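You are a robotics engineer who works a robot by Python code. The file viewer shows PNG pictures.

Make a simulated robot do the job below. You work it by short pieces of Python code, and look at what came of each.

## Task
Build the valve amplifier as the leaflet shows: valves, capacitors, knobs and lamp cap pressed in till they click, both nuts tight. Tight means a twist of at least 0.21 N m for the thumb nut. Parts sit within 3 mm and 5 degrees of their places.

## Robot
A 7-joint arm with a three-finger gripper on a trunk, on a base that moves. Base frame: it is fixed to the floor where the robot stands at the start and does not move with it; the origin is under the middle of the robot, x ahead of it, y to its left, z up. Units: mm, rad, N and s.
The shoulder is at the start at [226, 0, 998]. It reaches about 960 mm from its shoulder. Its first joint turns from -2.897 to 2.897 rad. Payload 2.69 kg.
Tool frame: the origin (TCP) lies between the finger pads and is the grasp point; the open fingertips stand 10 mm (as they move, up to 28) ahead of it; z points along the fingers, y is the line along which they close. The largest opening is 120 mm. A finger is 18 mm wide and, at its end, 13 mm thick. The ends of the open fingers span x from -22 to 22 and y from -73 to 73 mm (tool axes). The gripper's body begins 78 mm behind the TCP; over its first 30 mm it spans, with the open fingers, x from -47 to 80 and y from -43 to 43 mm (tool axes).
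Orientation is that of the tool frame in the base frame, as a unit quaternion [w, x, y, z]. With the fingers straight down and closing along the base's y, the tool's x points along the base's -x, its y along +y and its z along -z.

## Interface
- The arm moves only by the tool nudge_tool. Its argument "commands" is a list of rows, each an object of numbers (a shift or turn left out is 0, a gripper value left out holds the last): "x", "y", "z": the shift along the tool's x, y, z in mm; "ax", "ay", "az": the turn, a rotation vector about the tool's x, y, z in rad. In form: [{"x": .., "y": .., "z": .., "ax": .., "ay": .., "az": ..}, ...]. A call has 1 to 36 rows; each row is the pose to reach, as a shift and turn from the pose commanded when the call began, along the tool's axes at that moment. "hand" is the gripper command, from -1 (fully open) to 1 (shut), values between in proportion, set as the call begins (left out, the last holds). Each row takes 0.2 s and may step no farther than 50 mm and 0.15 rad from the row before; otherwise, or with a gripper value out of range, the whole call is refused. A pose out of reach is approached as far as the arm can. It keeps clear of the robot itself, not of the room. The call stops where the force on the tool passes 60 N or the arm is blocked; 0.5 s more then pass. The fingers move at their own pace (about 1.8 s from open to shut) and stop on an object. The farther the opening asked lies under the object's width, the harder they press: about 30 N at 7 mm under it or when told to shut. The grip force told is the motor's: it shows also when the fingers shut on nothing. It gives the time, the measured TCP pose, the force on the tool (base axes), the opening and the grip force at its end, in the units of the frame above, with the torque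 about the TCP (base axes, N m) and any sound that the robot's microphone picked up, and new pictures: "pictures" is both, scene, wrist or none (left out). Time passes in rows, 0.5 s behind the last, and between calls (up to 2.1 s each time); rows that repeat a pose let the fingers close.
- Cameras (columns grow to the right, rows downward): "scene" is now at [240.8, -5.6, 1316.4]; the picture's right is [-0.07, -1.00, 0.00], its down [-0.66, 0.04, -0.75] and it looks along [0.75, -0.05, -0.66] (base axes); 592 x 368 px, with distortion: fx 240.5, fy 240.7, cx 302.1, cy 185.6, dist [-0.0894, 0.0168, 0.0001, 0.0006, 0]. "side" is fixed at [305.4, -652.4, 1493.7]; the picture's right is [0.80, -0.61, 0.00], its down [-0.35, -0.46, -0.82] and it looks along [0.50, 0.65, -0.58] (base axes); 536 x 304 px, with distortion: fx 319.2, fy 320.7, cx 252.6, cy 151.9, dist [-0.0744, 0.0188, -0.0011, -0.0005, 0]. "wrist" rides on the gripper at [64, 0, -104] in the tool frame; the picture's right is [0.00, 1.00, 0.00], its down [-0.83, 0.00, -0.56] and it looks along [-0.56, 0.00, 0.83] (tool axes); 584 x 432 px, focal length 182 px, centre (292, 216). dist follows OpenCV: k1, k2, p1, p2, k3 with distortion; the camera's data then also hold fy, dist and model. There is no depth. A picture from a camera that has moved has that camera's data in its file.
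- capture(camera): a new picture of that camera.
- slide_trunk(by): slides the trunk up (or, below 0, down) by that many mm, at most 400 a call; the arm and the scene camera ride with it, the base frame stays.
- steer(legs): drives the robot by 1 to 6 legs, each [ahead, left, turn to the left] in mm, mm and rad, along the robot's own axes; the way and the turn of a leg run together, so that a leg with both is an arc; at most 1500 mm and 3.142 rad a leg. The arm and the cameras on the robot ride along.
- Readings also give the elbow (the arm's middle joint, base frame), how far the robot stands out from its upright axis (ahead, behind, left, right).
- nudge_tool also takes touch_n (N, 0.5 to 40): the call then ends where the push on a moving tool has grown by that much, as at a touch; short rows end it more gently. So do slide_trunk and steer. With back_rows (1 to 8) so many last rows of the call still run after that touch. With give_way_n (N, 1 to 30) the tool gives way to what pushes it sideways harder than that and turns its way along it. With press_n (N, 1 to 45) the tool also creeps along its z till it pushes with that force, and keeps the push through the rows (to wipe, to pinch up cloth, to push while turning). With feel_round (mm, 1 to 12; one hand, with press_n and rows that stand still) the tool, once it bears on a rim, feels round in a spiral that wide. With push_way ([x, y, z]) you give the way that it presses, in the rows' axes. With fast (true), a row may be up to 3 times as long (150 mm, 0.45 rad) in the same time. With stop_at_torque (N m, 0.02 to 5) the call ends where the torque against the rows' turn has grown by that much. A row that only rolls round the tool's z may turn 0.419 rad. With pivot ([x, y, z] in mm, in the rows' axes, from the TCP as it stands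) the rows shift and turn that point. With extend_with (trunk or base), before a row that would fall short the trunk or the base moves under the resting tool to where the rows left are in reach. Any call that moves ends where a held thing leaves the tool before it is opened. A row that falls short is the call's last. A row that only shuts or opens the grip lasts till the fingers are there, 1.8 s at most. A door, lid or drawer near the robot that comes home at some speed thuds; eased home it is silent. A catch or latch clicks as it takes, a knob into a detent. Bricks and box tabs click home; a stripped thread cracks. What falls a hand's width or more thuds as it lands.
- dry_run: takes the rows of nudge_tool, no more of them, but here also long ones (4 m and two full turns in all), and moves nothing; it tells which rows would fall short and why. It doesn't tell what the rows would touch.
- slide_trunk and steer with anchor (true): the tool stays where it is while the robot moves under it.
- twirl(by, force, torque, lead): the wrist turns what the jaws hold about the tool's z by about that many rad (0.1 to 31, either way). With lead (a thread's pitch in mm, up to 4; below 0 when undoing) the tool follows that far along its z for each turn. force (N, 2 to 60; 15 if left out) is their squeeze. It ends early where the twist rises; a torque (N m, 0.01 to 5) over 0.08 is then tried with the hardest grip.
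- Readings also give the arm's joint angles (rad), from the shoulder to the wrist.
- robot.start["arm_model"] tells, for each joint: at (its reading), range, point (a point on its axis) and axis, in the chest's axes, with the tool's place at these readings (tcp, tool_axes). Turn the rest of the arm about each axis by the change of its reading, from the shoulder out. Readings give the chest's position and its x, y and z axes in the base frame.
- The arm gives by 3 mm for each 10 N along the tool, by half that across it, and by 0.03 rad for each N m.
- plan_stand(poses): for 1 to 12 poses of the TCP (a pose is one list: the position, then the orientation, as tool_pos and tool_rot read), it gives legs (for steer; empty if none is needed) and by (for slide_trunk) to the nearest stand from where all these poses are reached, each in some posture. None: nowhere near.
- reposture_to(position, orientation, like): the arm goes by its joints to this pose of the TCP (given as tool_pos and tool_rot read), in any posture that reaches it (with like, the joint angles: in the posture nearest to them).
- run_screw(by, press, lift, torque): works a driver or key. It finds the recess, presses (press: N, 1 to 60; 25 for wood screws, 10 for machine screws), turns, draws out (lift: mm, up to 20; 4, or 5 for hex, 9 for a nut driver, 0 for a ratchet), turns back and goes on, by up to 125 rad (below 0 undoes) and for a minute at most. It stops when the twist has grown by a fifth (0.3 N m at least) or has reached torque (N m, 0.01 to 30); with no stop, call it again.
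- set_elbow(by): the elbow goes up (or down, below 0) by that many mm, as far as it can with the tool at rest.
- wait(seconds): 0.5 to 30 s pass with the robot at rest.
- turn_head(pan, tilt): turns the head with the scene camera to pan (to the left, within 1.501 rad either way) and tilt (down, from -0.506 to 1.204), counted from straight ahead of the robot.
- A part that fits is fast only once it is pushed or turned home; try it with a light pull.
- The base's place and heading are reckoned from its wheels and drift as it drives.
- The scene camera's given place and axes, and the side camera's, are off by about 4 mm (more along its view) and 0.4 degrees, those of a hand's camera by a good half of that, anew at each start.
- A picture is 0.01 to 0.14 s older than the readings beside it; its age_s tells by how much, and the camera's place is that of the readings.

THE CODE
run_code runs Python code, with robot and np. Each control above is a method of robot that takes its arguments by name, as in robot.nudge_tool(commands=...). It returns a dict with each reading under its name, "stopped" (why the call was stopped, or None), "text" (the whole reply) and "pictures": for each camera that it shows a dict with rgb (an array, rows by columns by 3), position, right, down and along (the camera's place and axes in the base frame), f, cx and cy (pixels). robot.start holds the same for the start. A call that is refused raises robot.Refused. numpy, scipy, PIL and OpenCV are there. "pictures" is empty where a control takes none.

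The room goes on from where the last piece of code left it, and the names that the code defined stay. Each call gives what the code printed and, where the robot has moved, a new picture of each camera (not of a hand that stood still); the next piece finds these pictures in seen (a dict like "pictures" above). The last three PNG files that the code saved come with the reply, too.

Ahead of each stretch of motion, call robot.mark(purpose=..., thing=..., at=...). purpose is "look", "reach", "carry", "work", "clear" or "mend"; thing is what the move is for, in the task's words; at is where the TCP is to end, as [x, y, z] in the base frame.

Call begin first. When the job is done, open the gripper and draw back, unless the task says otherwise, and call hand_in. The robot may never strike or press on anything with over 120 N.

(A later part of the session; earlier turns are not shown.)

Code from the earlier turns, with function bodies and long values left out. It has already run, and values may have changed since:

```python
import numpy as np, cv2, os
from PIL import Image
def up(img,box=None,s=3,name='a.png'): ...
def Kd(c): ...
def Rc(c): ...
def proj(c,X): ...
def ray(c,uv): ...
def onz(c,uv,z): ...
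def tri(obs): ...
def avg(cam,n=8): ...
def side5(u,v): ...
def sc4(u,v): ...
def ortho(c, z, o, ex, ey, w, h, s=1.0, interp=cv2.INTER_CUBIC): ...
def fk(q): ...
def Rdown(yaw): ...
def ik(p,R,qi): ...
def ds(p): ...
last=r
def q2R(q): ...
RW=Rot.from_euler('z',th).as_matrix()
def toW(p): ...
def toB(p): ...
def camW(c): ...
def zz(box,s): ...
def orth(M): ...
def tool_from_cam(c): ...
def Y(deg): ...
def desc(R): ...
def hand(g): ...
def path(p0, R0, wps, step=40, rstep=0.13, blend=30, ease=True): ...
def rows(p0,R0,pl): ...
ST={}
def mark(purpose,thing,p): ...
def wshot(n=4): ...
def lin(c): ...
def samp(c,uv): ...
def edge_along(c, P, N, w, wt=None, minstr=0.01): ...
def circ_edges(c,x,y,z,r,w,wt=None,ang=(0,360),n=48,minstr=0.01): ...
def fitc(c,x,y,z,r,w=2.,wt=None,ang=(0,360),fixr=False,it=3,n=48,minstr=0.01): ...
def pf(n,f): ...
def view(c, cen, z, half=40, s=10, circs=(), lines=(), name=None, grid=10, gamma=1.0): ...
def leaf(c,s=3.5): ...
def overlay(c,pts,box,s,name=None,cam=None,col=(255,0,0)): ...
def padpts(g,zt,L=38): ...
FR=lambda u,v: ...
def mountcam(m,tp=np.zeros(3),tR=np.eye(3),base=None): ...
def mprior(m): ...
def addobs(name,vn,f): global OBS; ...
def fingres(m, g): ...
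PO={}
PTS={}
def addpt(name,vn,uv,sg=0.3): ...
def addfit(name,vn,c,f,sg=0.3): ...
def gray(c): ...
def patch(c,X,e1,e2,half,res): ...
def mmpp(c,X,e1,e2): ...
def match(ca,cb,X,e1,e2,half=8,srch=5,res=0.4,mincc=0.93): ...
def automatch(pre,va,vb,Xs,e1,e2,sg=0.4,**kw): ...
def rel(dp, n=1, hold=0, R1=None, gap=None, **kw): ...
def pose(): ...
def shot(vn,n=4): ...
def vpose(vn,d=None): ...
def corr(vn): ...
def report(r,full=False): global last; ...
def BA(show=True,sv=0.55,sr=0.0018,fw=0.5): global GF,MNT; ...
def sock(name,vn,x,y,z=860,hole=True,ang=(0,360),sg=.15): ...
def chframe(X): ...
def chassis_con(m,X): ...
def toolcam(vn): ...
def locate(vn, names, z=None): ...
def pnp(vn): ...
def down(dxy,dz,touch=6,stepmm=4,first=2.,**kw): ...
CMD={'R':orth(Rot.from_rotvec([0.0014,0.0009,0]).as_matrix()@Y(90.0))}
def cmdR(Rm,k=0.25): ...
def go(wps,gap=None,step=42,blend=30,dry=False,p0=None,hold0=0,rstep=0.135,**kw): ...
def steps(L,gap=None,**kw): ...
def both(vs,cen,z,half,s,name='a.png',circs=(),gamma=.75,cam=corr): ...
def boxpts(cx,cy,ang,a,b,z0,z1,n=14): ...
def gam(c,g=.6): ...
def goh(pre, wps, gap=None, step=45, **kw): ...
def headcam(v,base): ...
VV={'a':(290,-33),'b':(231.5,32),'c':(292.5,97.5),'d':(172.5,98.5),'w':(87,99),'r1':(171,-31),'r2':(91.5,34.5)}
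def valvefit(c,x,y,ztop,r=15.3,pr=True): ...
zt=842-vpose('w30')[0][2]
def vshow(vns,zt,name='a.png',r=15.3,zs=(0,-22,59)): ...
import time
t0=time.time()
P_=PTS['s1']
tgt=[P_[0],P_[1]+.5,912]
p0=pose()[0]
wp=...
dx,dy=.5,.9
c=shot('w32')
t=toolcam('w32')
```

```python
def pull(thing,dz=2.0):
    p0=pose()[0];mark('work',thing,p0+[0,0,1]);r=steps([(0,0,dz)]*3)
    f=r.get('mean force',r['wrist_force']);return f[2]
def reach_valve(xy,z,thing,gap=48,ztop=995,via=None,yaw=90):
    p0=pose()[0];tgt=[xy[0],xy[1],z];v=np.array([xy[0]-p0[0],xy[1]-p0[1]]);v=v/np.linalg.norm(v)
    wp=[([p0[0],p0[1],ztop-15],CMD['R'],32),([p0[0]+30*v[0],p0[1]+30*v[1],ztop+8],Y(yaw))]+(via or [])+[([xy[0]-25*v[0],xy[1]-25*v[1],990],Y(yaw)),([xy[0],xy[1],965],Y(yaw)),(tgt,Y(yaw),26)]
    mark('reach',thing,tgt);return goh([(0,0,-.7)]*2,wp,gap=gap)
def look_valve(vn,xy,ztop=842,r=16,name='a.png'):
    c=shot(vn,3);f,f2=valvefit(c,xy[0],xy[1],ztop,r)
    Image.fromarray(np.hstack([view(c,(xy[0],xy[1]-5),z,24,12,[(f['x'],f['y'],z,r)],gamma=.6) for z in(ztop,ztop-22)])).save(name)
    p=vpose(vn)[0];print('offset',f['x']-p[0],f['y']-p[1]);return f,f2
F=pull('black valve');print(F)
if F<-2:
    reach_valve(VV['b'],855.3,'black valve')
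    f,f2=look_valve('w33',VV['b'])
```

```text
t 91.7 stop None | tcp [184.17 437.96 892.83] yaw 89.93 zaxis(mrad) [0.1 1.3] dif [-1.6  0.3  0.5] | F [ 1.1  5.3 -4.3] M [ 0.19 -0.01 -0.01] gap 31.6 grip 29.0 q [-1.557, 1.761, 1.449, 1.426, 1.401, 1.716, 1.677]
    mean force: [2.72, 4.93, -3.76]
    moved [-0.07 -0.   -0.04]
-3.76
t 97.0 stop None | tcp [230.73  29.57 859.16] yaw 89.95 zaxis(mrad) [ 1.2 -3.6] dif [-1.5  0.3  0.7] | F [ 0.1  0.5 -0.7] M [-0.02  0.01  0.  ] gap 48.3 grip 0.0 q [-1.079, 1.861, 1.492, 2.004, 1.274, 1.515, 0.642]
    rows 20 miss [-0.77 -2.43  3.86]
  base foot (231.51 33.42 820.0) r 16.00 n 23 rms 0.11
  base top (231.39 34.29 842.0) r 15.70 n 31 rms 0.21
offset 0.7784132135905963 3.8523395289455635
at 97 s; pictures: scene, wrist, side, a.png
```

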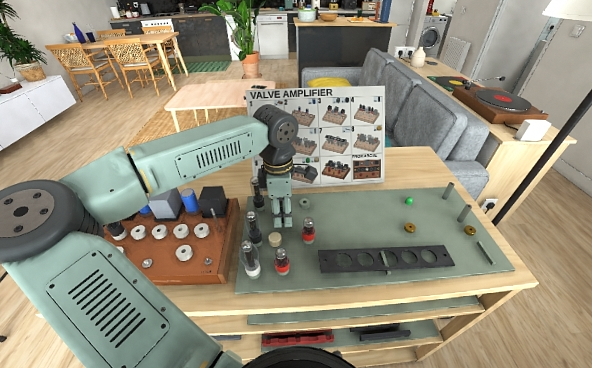

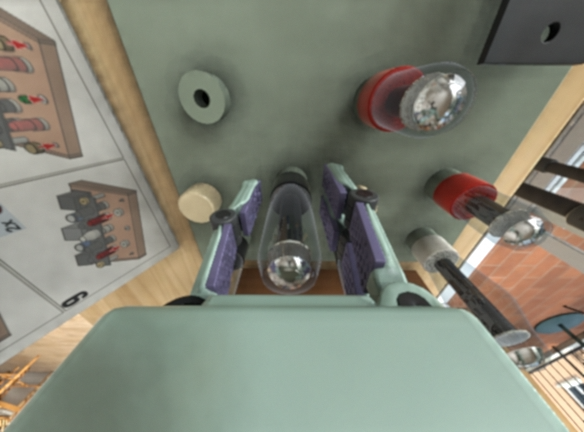

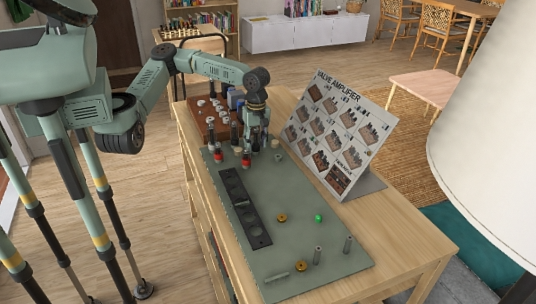

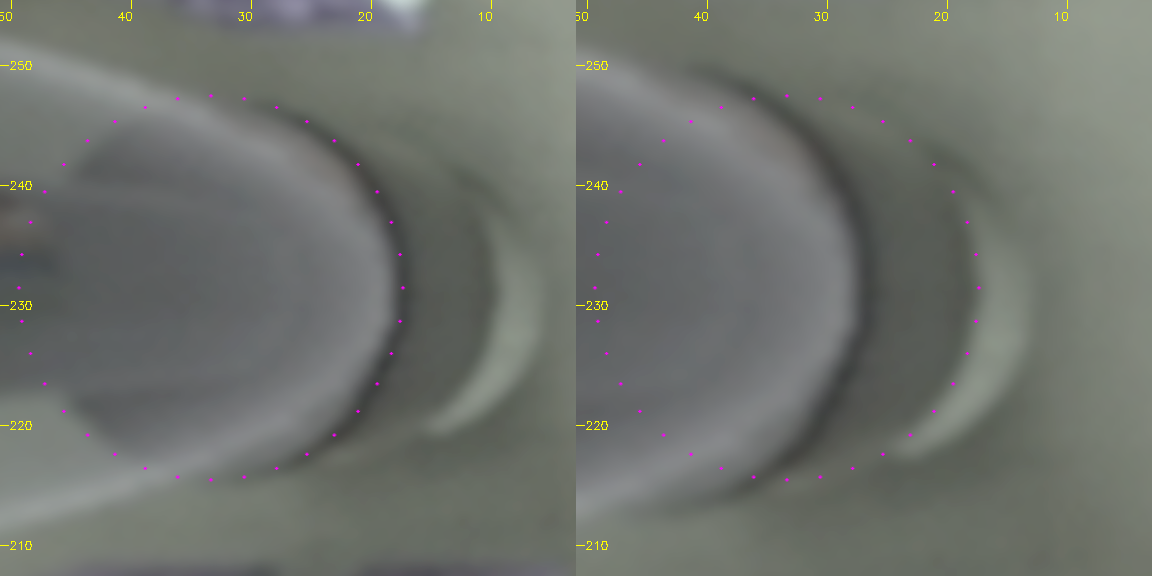

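```python
def grab_valve(vn,f,z,thing,vn2,ztop=842,r=16,gap=24,pre=39):
    p=vpose(vn)[0];d=np.array([f['x']-p[0],f['y']-p[1],z-p[2]]);mark('reach',thing,p+d)
    if np.abs(d[:2]).max()>1.2 or abs(d[2])>2:
        steps([d],gap=pre);rr=steps([(0,0,0)]*2,gap=gap)
    else: rr=steps([d]*3,gap=gap)
    shot(vn2,3);zt=ztop-vpose(vn2)[0][2];print('zt',zt);g=valvefit(toolcam(vn2),0,0,zt,r)
    return zt,g
def carry_valve(sock,zt,thing,ztrav=992,via=None):
    P_=PTS[sock];p0=pose()[0];tgt=[P_[0],P_[1]+.3,P_[2]+18-(zt-22)];mark('carry',thing,tgt)
    v=np.array([tgt[0]-p0[0],tgt[1]-p0[1]]);v/=np.linalg.norm(v)
    wp=[([p0[0],p0[1],p0[2]+25],Y(90),15),([p0[0],p0[1],ztrav-30],Y(90),34),([p0[0]+35*v[0],p0[1]+35*v[1],ztrav+3],Y(90))]+(via or [])+[([tgt[0]-35*v[0],tgt[1]-35*v[1],ztrav],Y(90)),([tgt[0],tgt[1],ztrav-30],Y(90)),(tgt,Y(90),22)]
    return go(wp,step=45)
def hover_valve(vn,sock,refs,zt,prev,r=16):
    shot(vn);p,R=locate(vn,refs);g=valvefit(toolcam(vn),0,0,zt,r);vshow([prev,vn],zt,r=r)
    P_=PTS[sock];both([vn],P_-[0,5,0],P_[2],28,12,name='c.png',circs=[(*P_,16.9),(*P_,4.5)])
    foot=p+R@Y(90).T@np.array([g[0]['x'],g[0]['y'],zt-22]);print('foot',foot,'need',P_-foot);return P_-foot
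zt,g=grab_valve('w33',f,855.3,'black valve','w34')
if 30.5<last['finger_gap']<33 and abs(g[0]['y'])<2:
    carry_valve('s2',zt,'black valve')
    need=hover_valve('w35','s2',['s3','r1'],zt,'w34')
```

```text
t 97.8 stop None | tcp [232.07  32.99 853.9 ] yaw 90.00 zaxis(mrad) [ 0.7 -3.8] dif [ 1.1 -0.4  1. ] | F [ 0.2  1.1 -0.6] M [-0.04 -0.    0.02] gap 39.2 grip 0.1 q [-1.082, 1.854, 1.501, 2.002, 1.283, 1.51, 0.651]
    moved [ 1.34  3.43 -5.26]
t 99.0 stop None | tcp [231.95  33.01 853.8 ] yaw 90.00 zaxis(mrad) [ 0.7 -3.8] dif [ 1.2 -0.5  1. ] | F [0.1 0.2 0. ] M [ 0.03 -0.    0.01] gap 31.4 grip 28.9 q [-1.084, 1.854, 1.501, 2.002, 1.283, 1.51, 0.651]
    mean force: [-0.04, 0.05, -0.32]
    moved [-0.11  0.02 -0.1 ]
zt -11.79903216001776
  base foot (0.06 0.08 -33.8) r 16.00 n 23 rms 0.08
  base top (-0.11 0.97 -11.8) r 15.70 n 32 rms 0.16
t 102.9 stop None | tcp [185.47 388.38 910.99] yaw 89.92 zaxis(mrad) [1.1 0.1] dif [-1.   0.4 -1.2] | F [-0.3 -0.6  0.4] M [-0.02 -0.03  0.01] gap 31.4 grip 28.9 q [-1.569, 1.792, 1.41, 1.559, 1.347, 1.728, 1.546]
    rows 17 miss [1.95 2.87 1.55]
reject r1 (120.74 414.56 857.6) r 3.23 n 21 rms 0.34
w35 ['s3'] tcp [184.98 387.31 910.94] yaw 89.91 zaxis(mrad) [ 0.9 -0.3] dv [-0.5 -1.1 -0.1] res px 0.02
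  base foot (-0.04 0.21 -33.8) r 16.00 n 24 rms 0.08
  base top (-0.18 0.95 -11.8) r 15.70 n 32 rms 0.15
foot [184.98 387.51 877.14] need [ -1.46  -2.31 -19.49]
at 103 s; pictures: scene, wrist, side, a.png, c.png
```

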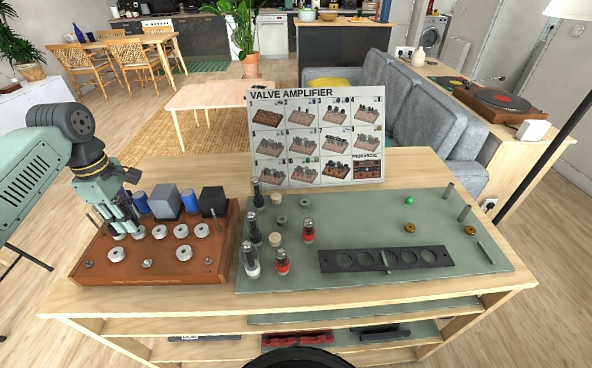

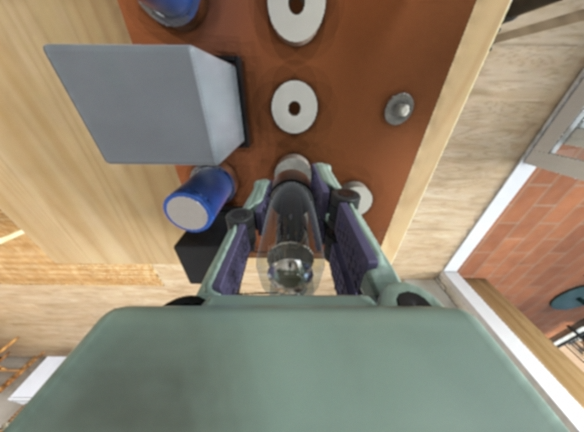

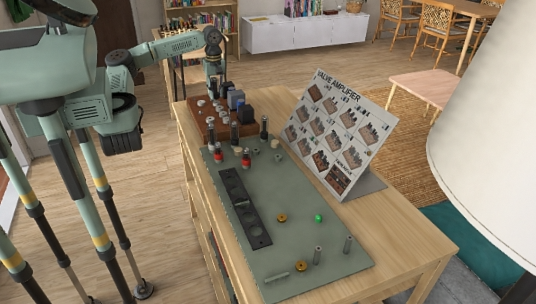

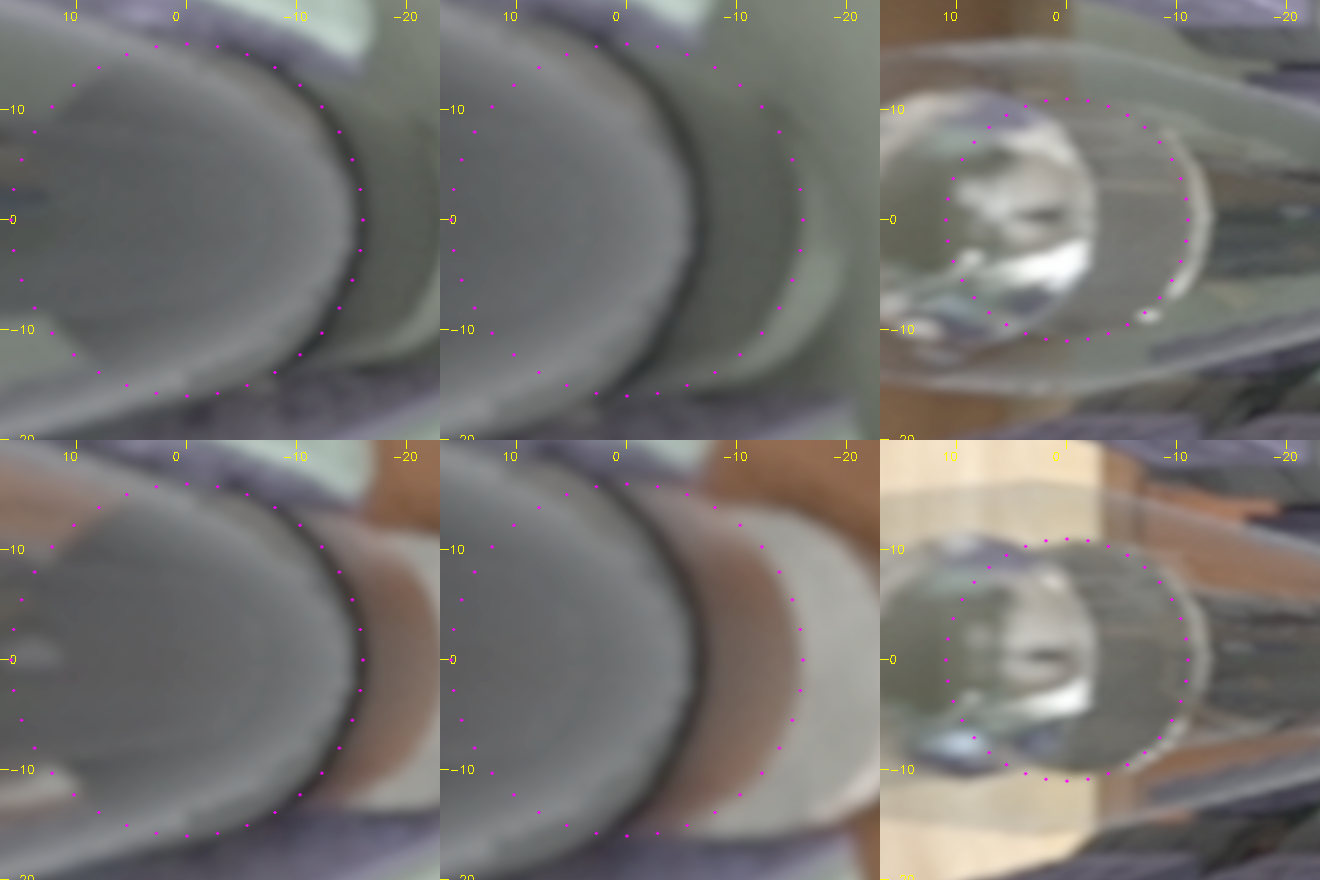

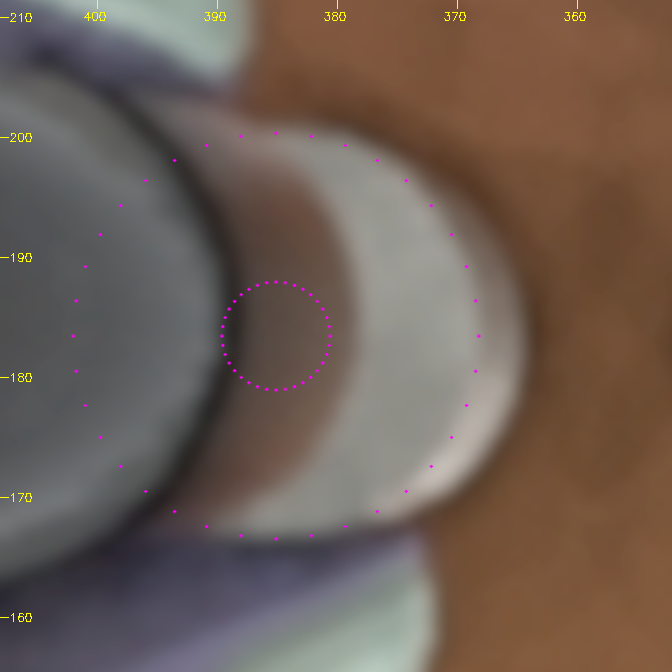

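```python
def insert(need,thing,touch=8,extra=7):
    dx,dy,dz=need;p0=pose()[0];mark('work',thing,p0+need)
    zs=[1.5,4]+list(np.arange(7,-dz+extra+.1,3))
    r=steps([(dx,dy,-z) for z in zs],touch_n=touch);return 'snap' in r['text'] or 'click' in r['text']
ok=insert(need,'black valve')
c=shot('w36');p,R=locate('w36',['s3']);print(ok,'foot z',p[2]+zt-22);vshow(['w35','w36'],zt,r=16)
```

```text
t 105.2 stop stopped in row 9: the force on the tool changed by as much as was asked; the commanded pose now lies on the row's line, as far along as the tool got | tcp [183.39 386.86 891.35] yaw 90.01 zaxis(mrad) [4.3 2.6] dif [-1.8  0.5  1.1] | F [ 1.8  3.1 -0.1] M [ 0.09 -0.07 -0.02] gap 31.4 grip 29.5 q [-1.581, 1.768, 1.431, 1.593, 1.372, 1.7, 1.531]
    heard: snap
    stopped in row 9: the force on the tool changed by as much as was asked; the commanded pose now lies on the row's line, as far along as the tool got
    moved [ -2.09  -1.52 -19.64]
w36 ['s3'] tcp [183.62 385.79 891.27] yaw 90.02 zaxis(mrad) [4.4 2.4] dv [ 0.2 -1.1 -0.1] res px 0.02
True foot z 857.4701867860558
at 105 s; pictures: scene, wrist, side, a.png
```

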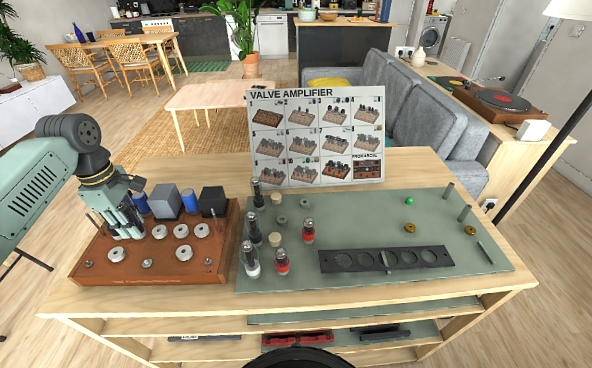

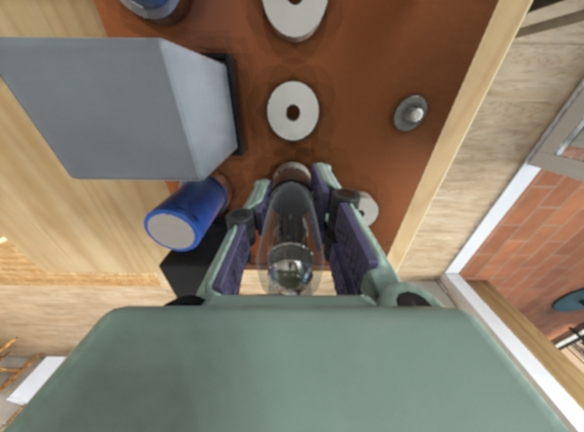

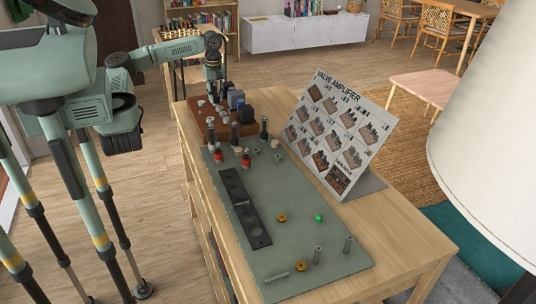

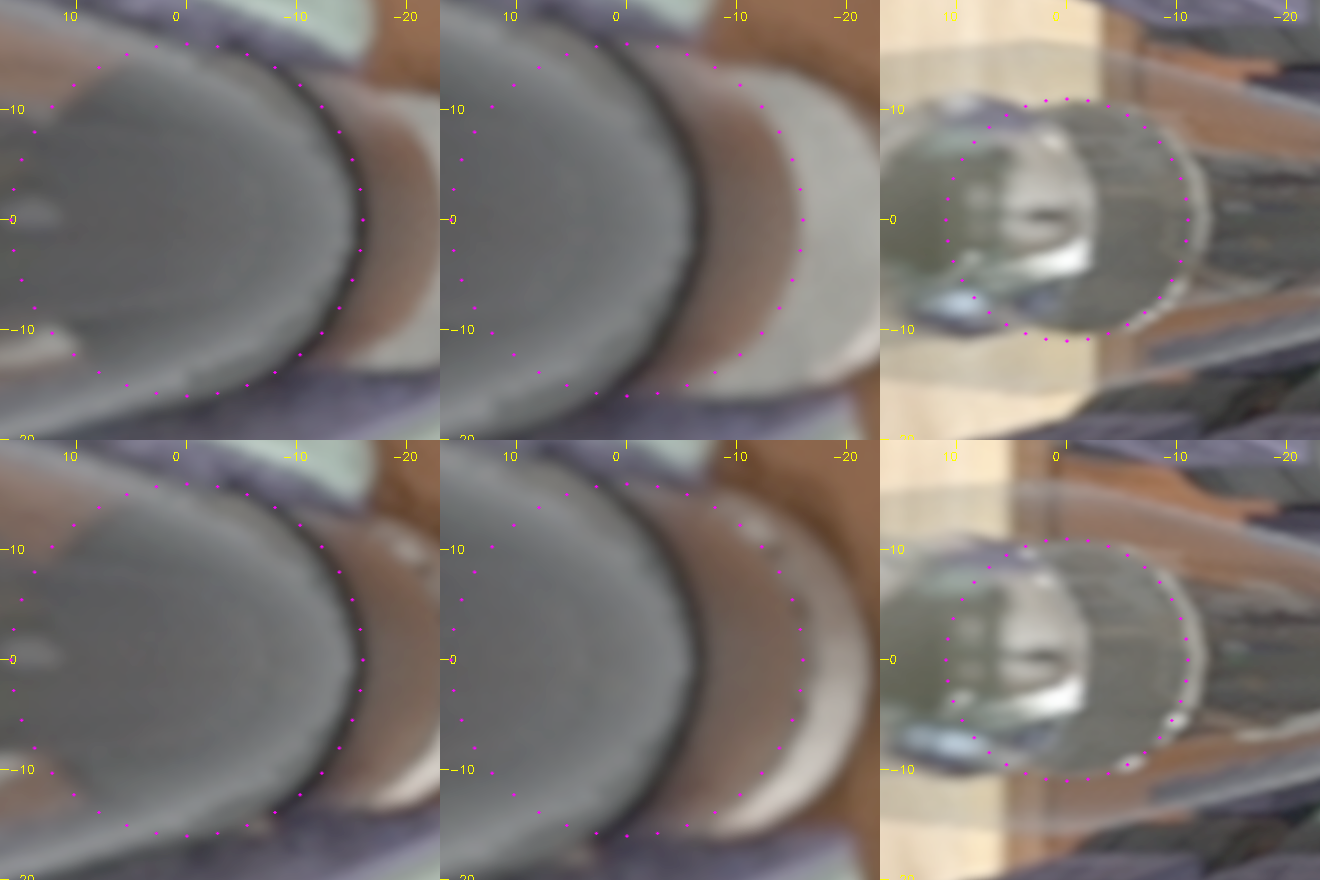

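```python
def goh(pre,wps,gap=None,step=45,**kw):
    F_=RW.T@np.array(last.get('mean force',last['wrist_force']))
    off=-F_*np.array([.35,.35,.6]) if np.linalg.norm(F_)>2.5 else np.zeros(3)
    pm=pose()[0];p0=pm+off;R0=CMD['R'];pl=[(pm+np.array(d,float),R0) for d in pre]
    pl+=path(pl[-1][0],R0,wps,step=step,rstep=.135);rw=rows(p0,R0,pl)
    if gap is not None: kw['hand']=hand(gap)
    r=robot.nudge_tool(commands=rw,**kw);report(r);CMD['R']=wps[-1][1];cmdR(ST['R'])
    print('    rows',len(rw),'miss',ST['p']-np.array(wps[-1][0]));return r
def reach_valve(xy,z,thing,gap=48,ztop=995,via=None,yaw=90):
    p0=pose()[0];tgt=[xy[0],xy[1],z];v=np.array([xy[0]-p0[0],xy[1]-p0[1]]);v=v/np.linalg.norm(v)
    wp=[([p0[0],p0[1],ztop-15],CMD['R'],32),([p0[0]+30*v[0],p0[1]+30*v[1],ztop+8],Y(yaw))]+(via or [])+[([xy[0]-25*v[0],xy[1]-25*v[1],990],Y(yaw)),([xy[0],xy[1],965],Y(yaw)),(tgt,Y(yaw),26)]
    mark('reach',thing,tgt);return goh([(0,0,0)]*2,wp,gap=gap)
F=pull('black valve');print(F)
if F<-2:
    VV['c']=(292.7,98.3)
    reach_valve(VV['c'],855,'black valve')
    f,f2=look_valve('w37',VV['c'])
```

```text
t 105.9 stop None | tcp [183.4  386.88 891.36] yaw 90.02 zaxis(mrad) [4.5 2.8] dif [-1.8  0.4  1.1] | F [ 4.1  5.1 -5.7] M [ 0.09 -0.14 -0.01] gap 31.4 grip 29.3 q [-1.583, 1.768, 1.429, 1.595, 1.372, 1.7, 1.531]
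    mean force: [5.36, 4.2, -5.83]
    moved [0.01 0.02 0.01]
-5.83
t 109.9 stop None | tcp [293.65  97.87 854.35] yaw 90.15 zaxis(mrad) [ 3.9 -2.6] dif [-1.4 -0.5 -0.1] | F [-0.5  0.3  0.4] M [-0.01 -0.01  0.  ] gap 48.2 grip 0.0 q [-1.068, 1.833, 1.553, 1.754, 1.311, 1.536, 0.885]
    rows 18 miss [ 0.95 -0.43 -0.65]
  base foot (291.55 97.78 820.0) r 16.00 n 23 rms 0.12
  base top (291.24 98.73 842.0) r 15.70 n 30 rms 0.15
offset -2.1020624982966183 -0.08998705283923414
at 110 s; pictures: scene, wrist, side, a.png
```

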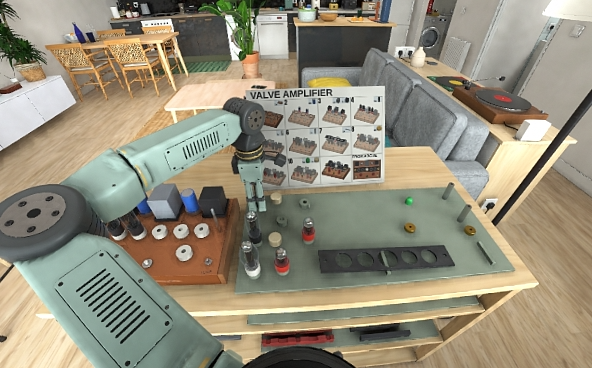

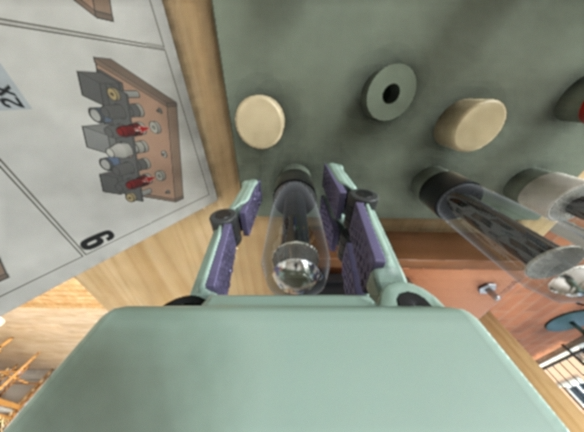

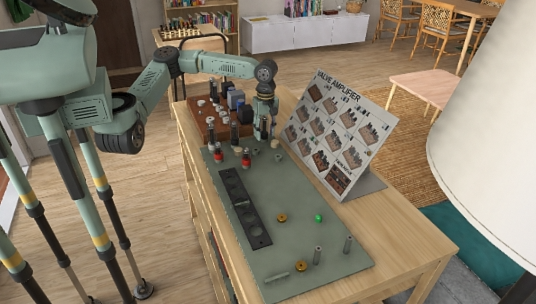

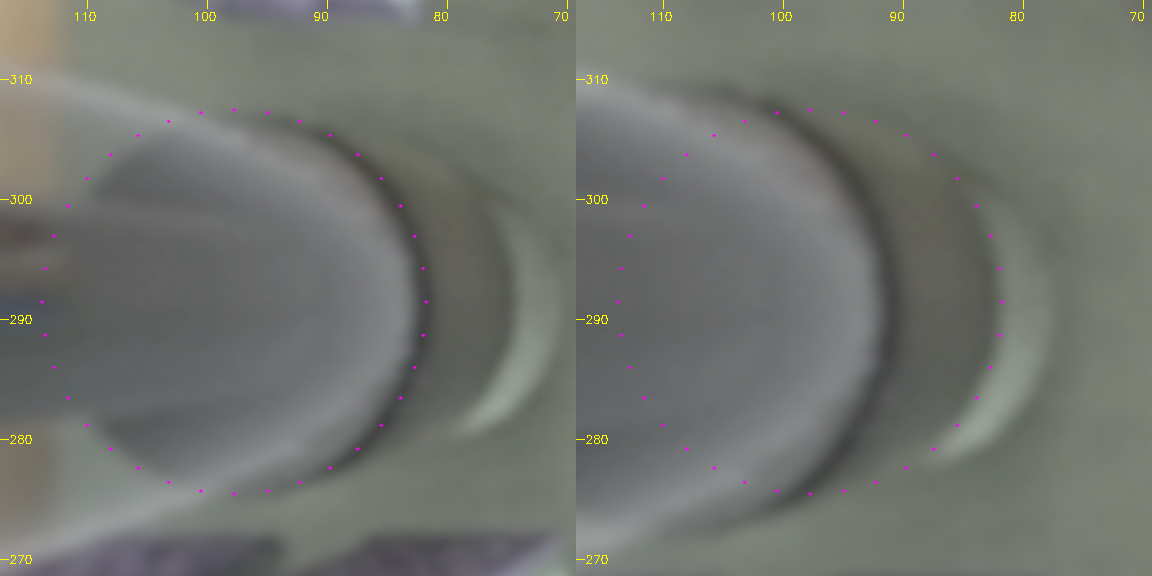

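```python
zt,g=grab_valve('w37',f,855,'black valve','w38')
if 30.5<last['finger_gap']<33 and abs(g[0]['y'])<2:
    carry_valve('s4',zt,'black valve')
    need=hover_valve('w39','s4',['s5','r2'],zt,'w38')
```

```text
t 110.7 stop None | tcp [291.6   98.44 854.27] yaw 90.15 zaxis(mrad) [ 4.2 -2.2] dif [-2.2  0.2  0.3] | F [-0.4  0.4  0.8] M [ 0.04 -0.01 -0.04] gap 39.4 grip 0.1 q [-1.075, 1.833, 1.552, 1.763, 1.309, 1.536, 0.881]
    moved [-2.05  0.58 -0.07]
t 111.9 stop None | tcp [291.55  98.48 854.27] yaw 90.14 zaxis(mrad) [ 4.3 -2.2] dif [-2.2  0.4  0.3] | F [ 0.3 -0.  -0.2] M [ 0.02 -0.02  0.01] gap 31.5 grip 29.4 q [-1.075, 1.833, 1.552, 1.763, 1.309, 1.536, 0.881]
    mean force: [-0.1, 0.13, -0.17]
    moved [-0.04  0.03 -0.  ]
zt -12.27442057603389
  base foot (0.21 -0.64 -34.3) r 16.00 n 23 rms 0.11
  base top (-0.09 0.22 -12.3) r 15.70 n 32 rms 0.11
t 114.9 stop None | tcp [182.48 277.15 911.15] yaw 90.13 zaxis(mrad) [-5.3  0.4] dif [-0.6 -0.7 -0.1] | F [ 0.3  0.2 -1.4] M [ 0.02 -0.02  0.  ] gap 31.5 grip 29.0 q [-1.548, 1.806, 1.363, 1.834, 1.283, 1.709, 1.239]
    rows 13 miss [ 0.21 -0.6   1.22]
w39 ['s5', 'r2'] tcp [182.74 276.14 911.14] yaw 90.14 zaxis(mrad) [-5.2  0.1] dv [ 0.3 -1.  -0. ] res px 0.02
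  base foot (0.01 -0.56 -34.3) r 16.00 n 24 rms 0.12
  base top (-0.04 0.24 -12.3) r 15.70 n 32 rms 0.10
foot [182.57 275.59 876.86] need [ -0.3    1.87 -19.2 ]
at 115 s; pictures: scene, wrist, side, a.png, c.png
```

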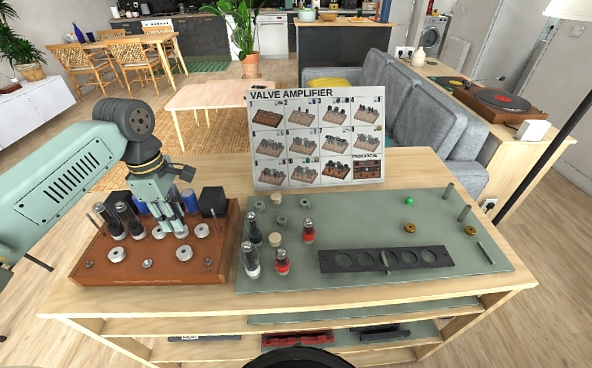

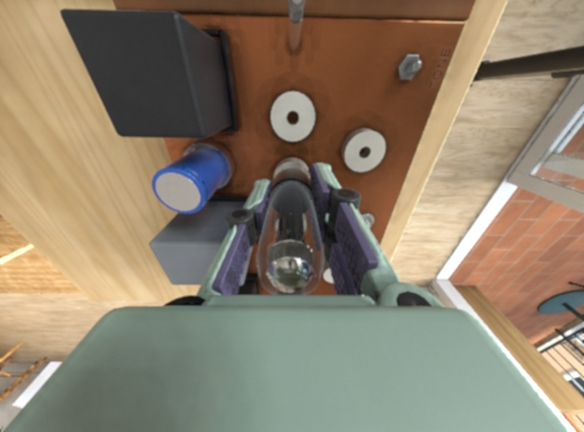

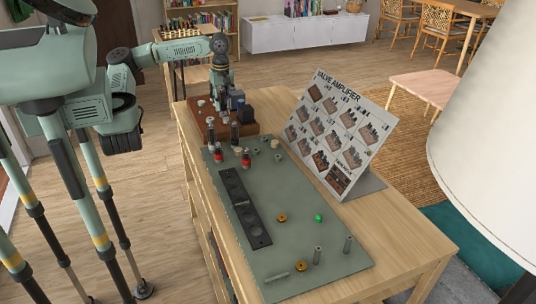

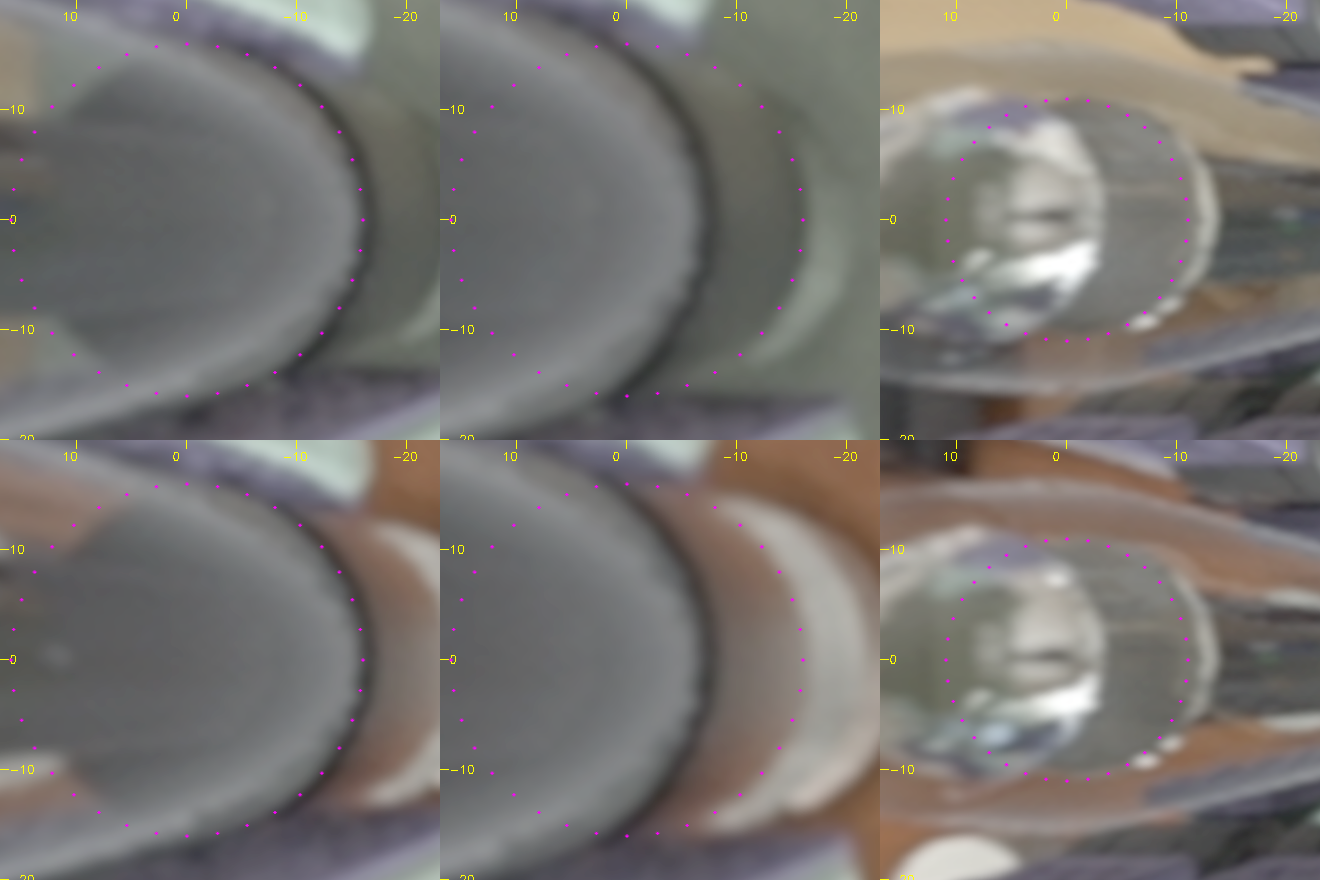

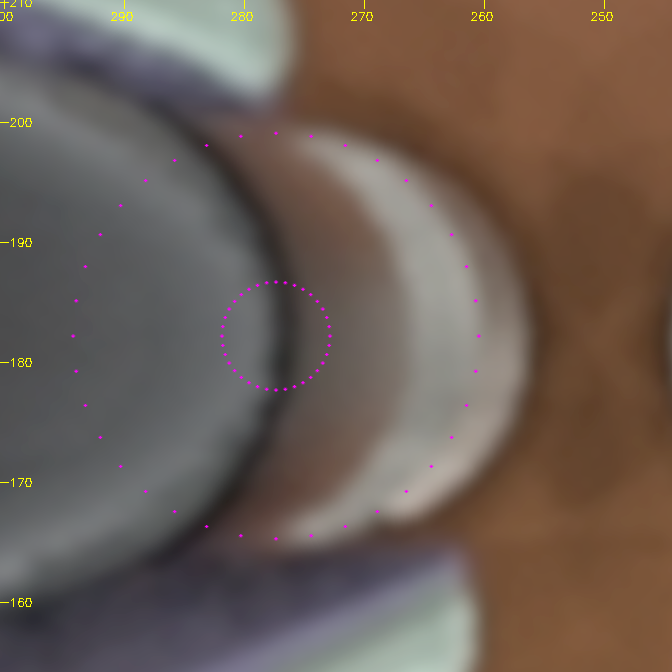

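```python
ok=insert(need,'black valve')
c=shot('w40');p,R=locate('w40',['s5','r2']);print(ok,'foot z',p[2]+zt-22)
if ok and p[2]+zt-22<858.8:
    F=pull('black valve',1.8);print(F)
    if F<-2:
        VV['d']=(172.3,99)
        reach_valve(VV['d'],855,'black valve')
        f,f2=look_valve('w41',VV['d'])
```

```text
t 117.3 stop stopped in row 9: the force on the tool changed by as much as was asked; the commanded pose now lies on the row's line, as far along as the tool got | tcp [182.39 278.67 891.78] yaw 90.11 zaxis(mrad) [-1.7  0.3] dif [ 0.6  0.1 -0.4] | F [0.2 1.2 0.2] M [ 0.   -0.01  0.  ] gap 31.5 grip 29.0 q [-1.557, 1.782, 1.391, 1.854, 1.314, 1.681, 1.239]
    heard: snap
    stopped in row 9: the force on the tool changed by as much as was asked; the commanded pose now lies on the row's line, as far along as the tool got
    moved [ -0.09   1.52 -19.38]
w40 ['s5', 'r2'] tcp [182.49 278.71 891.96] yaw 90.12 zaxis(mrad) [-1.7  0.2] dv [0.1 0.  0.2] res px 0.01
True foot z 857.682830041309
t 118.0 stop None | tcp [182.38 278.67 891.78] yaw 90.11 zaxis(mrad) [-1.8  0.3] dif [ 0.6  0.1 -0.4] | F [ 0.8  0.  -5. ] M [-0.01  0.01 -0.02] gap 31.5 grip 30.0 q [-1.557, 1.782, 1.391, 1.854, 1.314, 1.681, 1.239]
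    mean force: [0.34, -0.41, -4.92]
    moved [-0.01 -0.    0.  ]
-4.92
t 121.4 stop None | tcp [172.53  98.21 854.16] yaw 90.15 zaxis(mrad) [-1.8  0.7] dif [ 0.3 -0.  -0.3] | F [-0.3 -0.5  0.7] M [-0.03  0.04 -0.01] gap 48.6 grip 0.0 q [-1.351, 1.862, 1.456, 2.169, 1.264, 1.499, 0.745]
    rows 15 miss [ 0.23 -0.79 -0.84]
  base foot (172.32 98.64 820.0) r 16.00 n 22 rms 0.11
  base top (172.16 99.69 842.0) r 15.70 n 31 rms 0.18
offset -0.20923858884196989 0.431616525450778
at 121 s; pictures: scene, wrist, side, a.png
```

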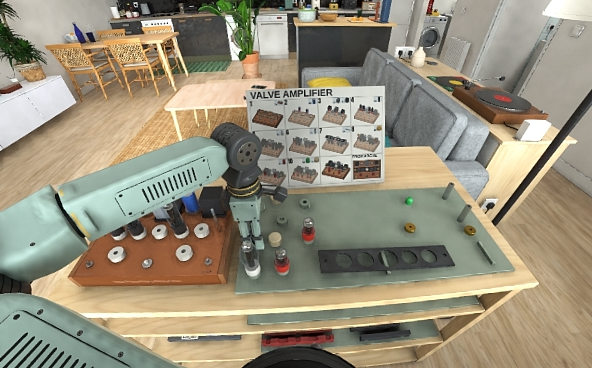

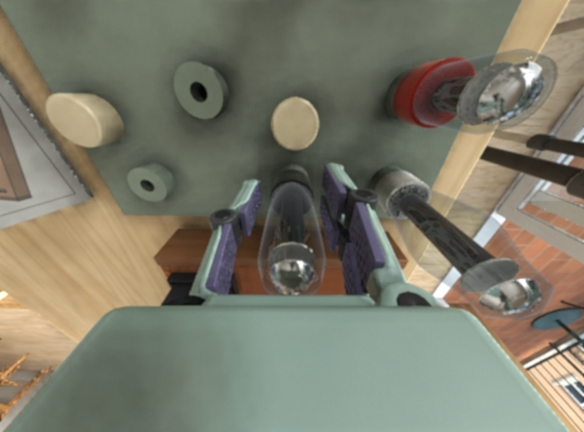

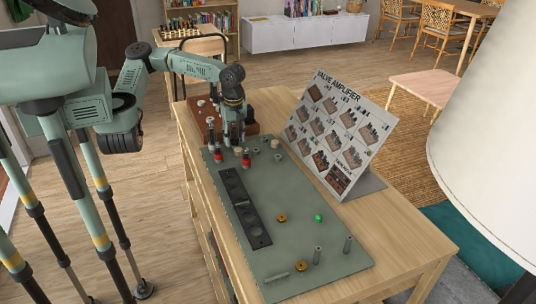

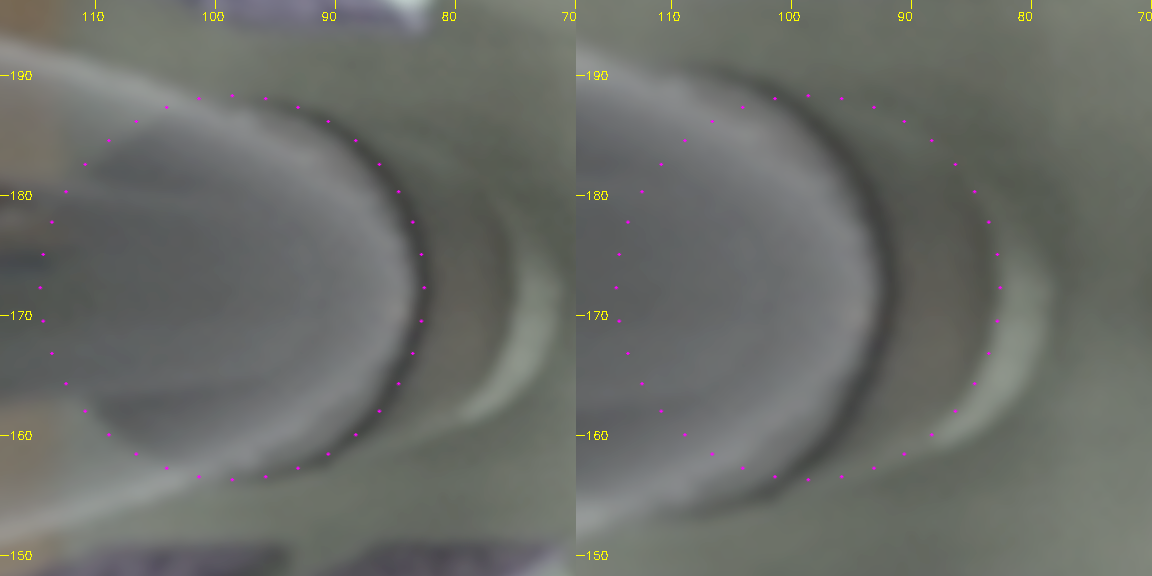

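```python
print(tri([(corr('w12'),(492,35)),(corr('w25'),(432.5,182.5)),(corr('w5'),(382,107.5))]))
zt,g=grab_valve('w41',f,855,'black valve','w42')
if 30.5<last['finger_gap']<33 and abs(g[0]['y'])<2:
    carry_valve('s5',zt,'black valve',ztrav=997)
    need=hover_valve('w43','s5',['r2'],zt,'w42')
    up(gam(corr('w43'),.8)['rgb'],(152,0,512,310),3.5,'b.png')
```

```text
(array([182.13, 182.81, 924.37]), [array([-1.73,  0.29]), array([0.53, 0.47]), array([ 0.3 , -0.25])])
t 122.8 stop None | tcp [172.74  99.24 855.41] yaw 90.15 zaxis(mrad) [-2.3  0.8] dif [ 0.  -0.6  1. ] | F [-0.5 -0.6 -0.6] M [-0.01 -0.01  0.01] gap 31.6 grip 29.2 q [-1.353, 1.862, 1.454, 2.168, 1.262, 1.501, 0.749]
    mean force: [0.25, 0.36, -0.2]
    moved [0.21 1.03 1.26]
zt -13.4118255222769
  base foot (0.01 -0.41 -35.4) r 16.00 n 23 rms 0.14
  base top (-0.27 0.46 -13.4) r 15.70 n 32 rms 0.11
t 125.6 stop None | tcp [181.05 228.4  911.12] yaw 90.13 zaxis(mrad) [-2.6  0.1] dif [-0.6 -0.6 -2. ] | F [ 0.1 -0.2 -0.9] M [-0.05 -0.    0.01] gap 31.6 grip 28.9 q [-1.518, 1.822, 1.351, 1.932, 1.253, 1.681, 1.11]
    rows 12 miss [-0.65  1.61  0.06]
reject r2 (121.40 249.19 857.6) r 8.50 n 11 rms 0.24
Traceback (most recent call last):
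  File "code25", line 14, in locate
    return pnp(vn)
  File "code25", line 18, in pnp
    s=least_squares(f,np.zeros(6),x_scale='jac');DV[vn]=s.x;p,R=vpose(vn)
  File "code25", line 17, in <lambda>
    f=lambda d:np.r_[((proj(mountcam(MNT,*vpose(vn,d)),X)-U)/SG).ravel(),d[:3]/.8,d[3:]/.002]
                       ~~~~^^^^^^^^^^^^^^^^^^^^^^^^^^^^^^
  File "code2", line 9, in proj
    Y=(X-c['position'])@Rc(c).T
       ~^~~~~~~~~~~~~~
ValueError: operands could not be broadcast together with shapes (1,0) (3,)
at 126 s; pictures: scene, wrist, side
```

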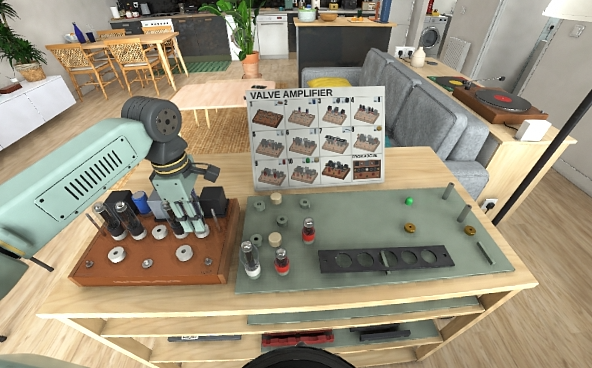

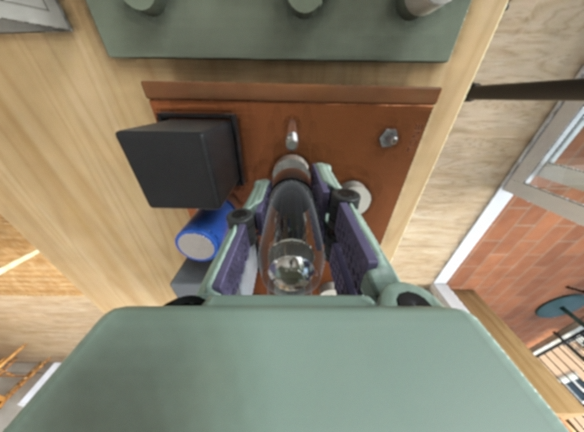

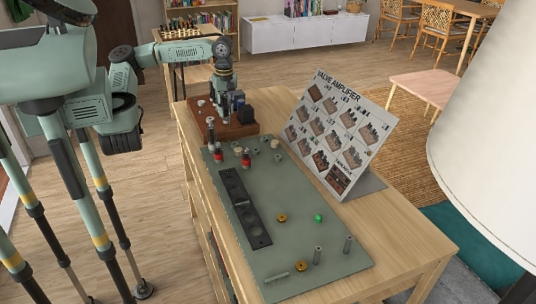

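```python
def capfit(name,vn,x,y,z=906):
    c=corr(vn);f=fitc(c,x,y,z,14.2,2,(-1,0,1));addfit(name,vn,c,f,.25)
for vn in('w17','w18','w39','w40','w25','w26'):capfit('capR',vn,258,267)
for vn in('w21','w22','w35','w36','w17'):capfit('capL',vn,259.5,394)
for n in('capR','capL'):
    PTS[n],e=tri([(corr(v),o[0]) for v,o in PO[n].items()]);print(n,PTS[n],np.array(e).T)
def rim(name,vn,ang,sg=.3):
    c=corr(vn);P_=PTS[name];f=fitc(c,*P_,17.25,2,(0,-.3,-1),ang=ang,fixr=True);addfit(name,vn,c,f,sg)
def foot(vn,name,ang=(205,335)):
    c=corr(vn);P_=PTS[name];f=fitc(c,P_[0],P_[1],846,17.25,2,(0,-.3,-1),ang=ang,fixr=True);pf('foot '+name+vn,f);print('     rel',f['x']-P_[0],f['y']-P_[1])
foot('w39','s4',(215,300));foot('w35','s2',(215,300));foot('w31','s1',(215,300))
capfit('capR','w43',258,267);rim('r2','w43',(150,260));pnp('w43');foot('w43','s5',(215,300))
p,R=vpose('w43');g=valvefit(toolcam('w43'),0,0,zt,16);vshow(['w42','w43'],zt,r=16)
P_=PTS['s5'];both(['w43'],P_-[0,5,0],P_[2],28,12,name='c.png',circs=[(*P_,16.9),(*P_,4.5)])
ft=p+R@Y(90).T@np.array([g[0]['x'],g[0]['y'],zt-22]);need=P_-ft;print(need)
```

```text
capR@w17 (258.03 266.38 906.0) r 14.08 n 48 rms 0.07
capR@w18 (258.00 266.34 906.0) r 14.08 n 48 rms 0.07
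capR@w39 (258.42 266.69 906.0) r 14.14 n 48 rms 0.12
capR@w40 (258.65 266.72 906.0) r 14.18 n 48 rms 0.12
capR@w25 (258.28 267.20 906.0) r 13.84 n 48 rms 0.12
capR@w26 (258.01 267.36 906.0) r 13.88 n 48 rms 0.09
capL@w21 (259.54 394.28 906.0) r 14.00 n 48 rms 0.05
capL@w22 (259.47 394.26 906.0) r 14.03 n 48 rms 0.05
capL@w35 (260.01 394.61 906.0) r 14.11 n 47 rms 0.16
capL@w36 (259.97 394.62 906.0) r 14.11 n 45 rms 0.16
capL@w17 (259.72 394.99 906.0) r 13.73 n 48 rms 0.11
capR [258.06 266.36 906.7 ] [[-0.05 -0.12 -0.17  0.04  0.25 -0.07]
 [-0.02  0.07  0.02  0.06 -0.03 -0.08]]
capL [259.57 394.24 906.58] [[-0.04 -0.25  0.06 -0.1   0.15]
 [-0.03  0.01  0.02  0.12 -0.09]]
foot s4w39 (182.03 277.14 846.0) r 17.25 n 48 rms 0.06
     rel -0.24132033044776335 -0.31803108688774273
foot s2w35 (183.29 385.02 846.0) r 17.25 n 48 rms 0.10
     rel -0.22578560119811186 -0.17983198879011297
foot s1w31 (183.67 435.95 846.0) r 17.25 n 48 rms 0.10
     rel -0.4232154930989509 -0.18678720073739896
capR@w43 (258.63 268.17 906.0) r 14.17 n 47 rms 0.13
r2@w43 (118.90 252.79 857.6) r 17.25 n 40 rms 0.16
w43 ['r2', 'capR'] tcp [181.67 228.27 910.17] yaw 90.11 zaxis(mrad) [-2.5 -0. ] dv [ 0.6 -0.1 -0.9] res px 0.14
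foot s5w43 (181.49 226.29 846.0) r 17.25 n 48 rms 0.07
     rel -0.20923823050060264 -0.2075770568123403
  base foot (-0.04 -0.31 -35.4) r 16.00 n 24 rms 0.08
  base top (-0.19 0.43 -13.4) r 15.70 n 32 rms 0.11
[  0.16  -1.47 -17.11]
at 126 s; pictures: a.png, c.png
```

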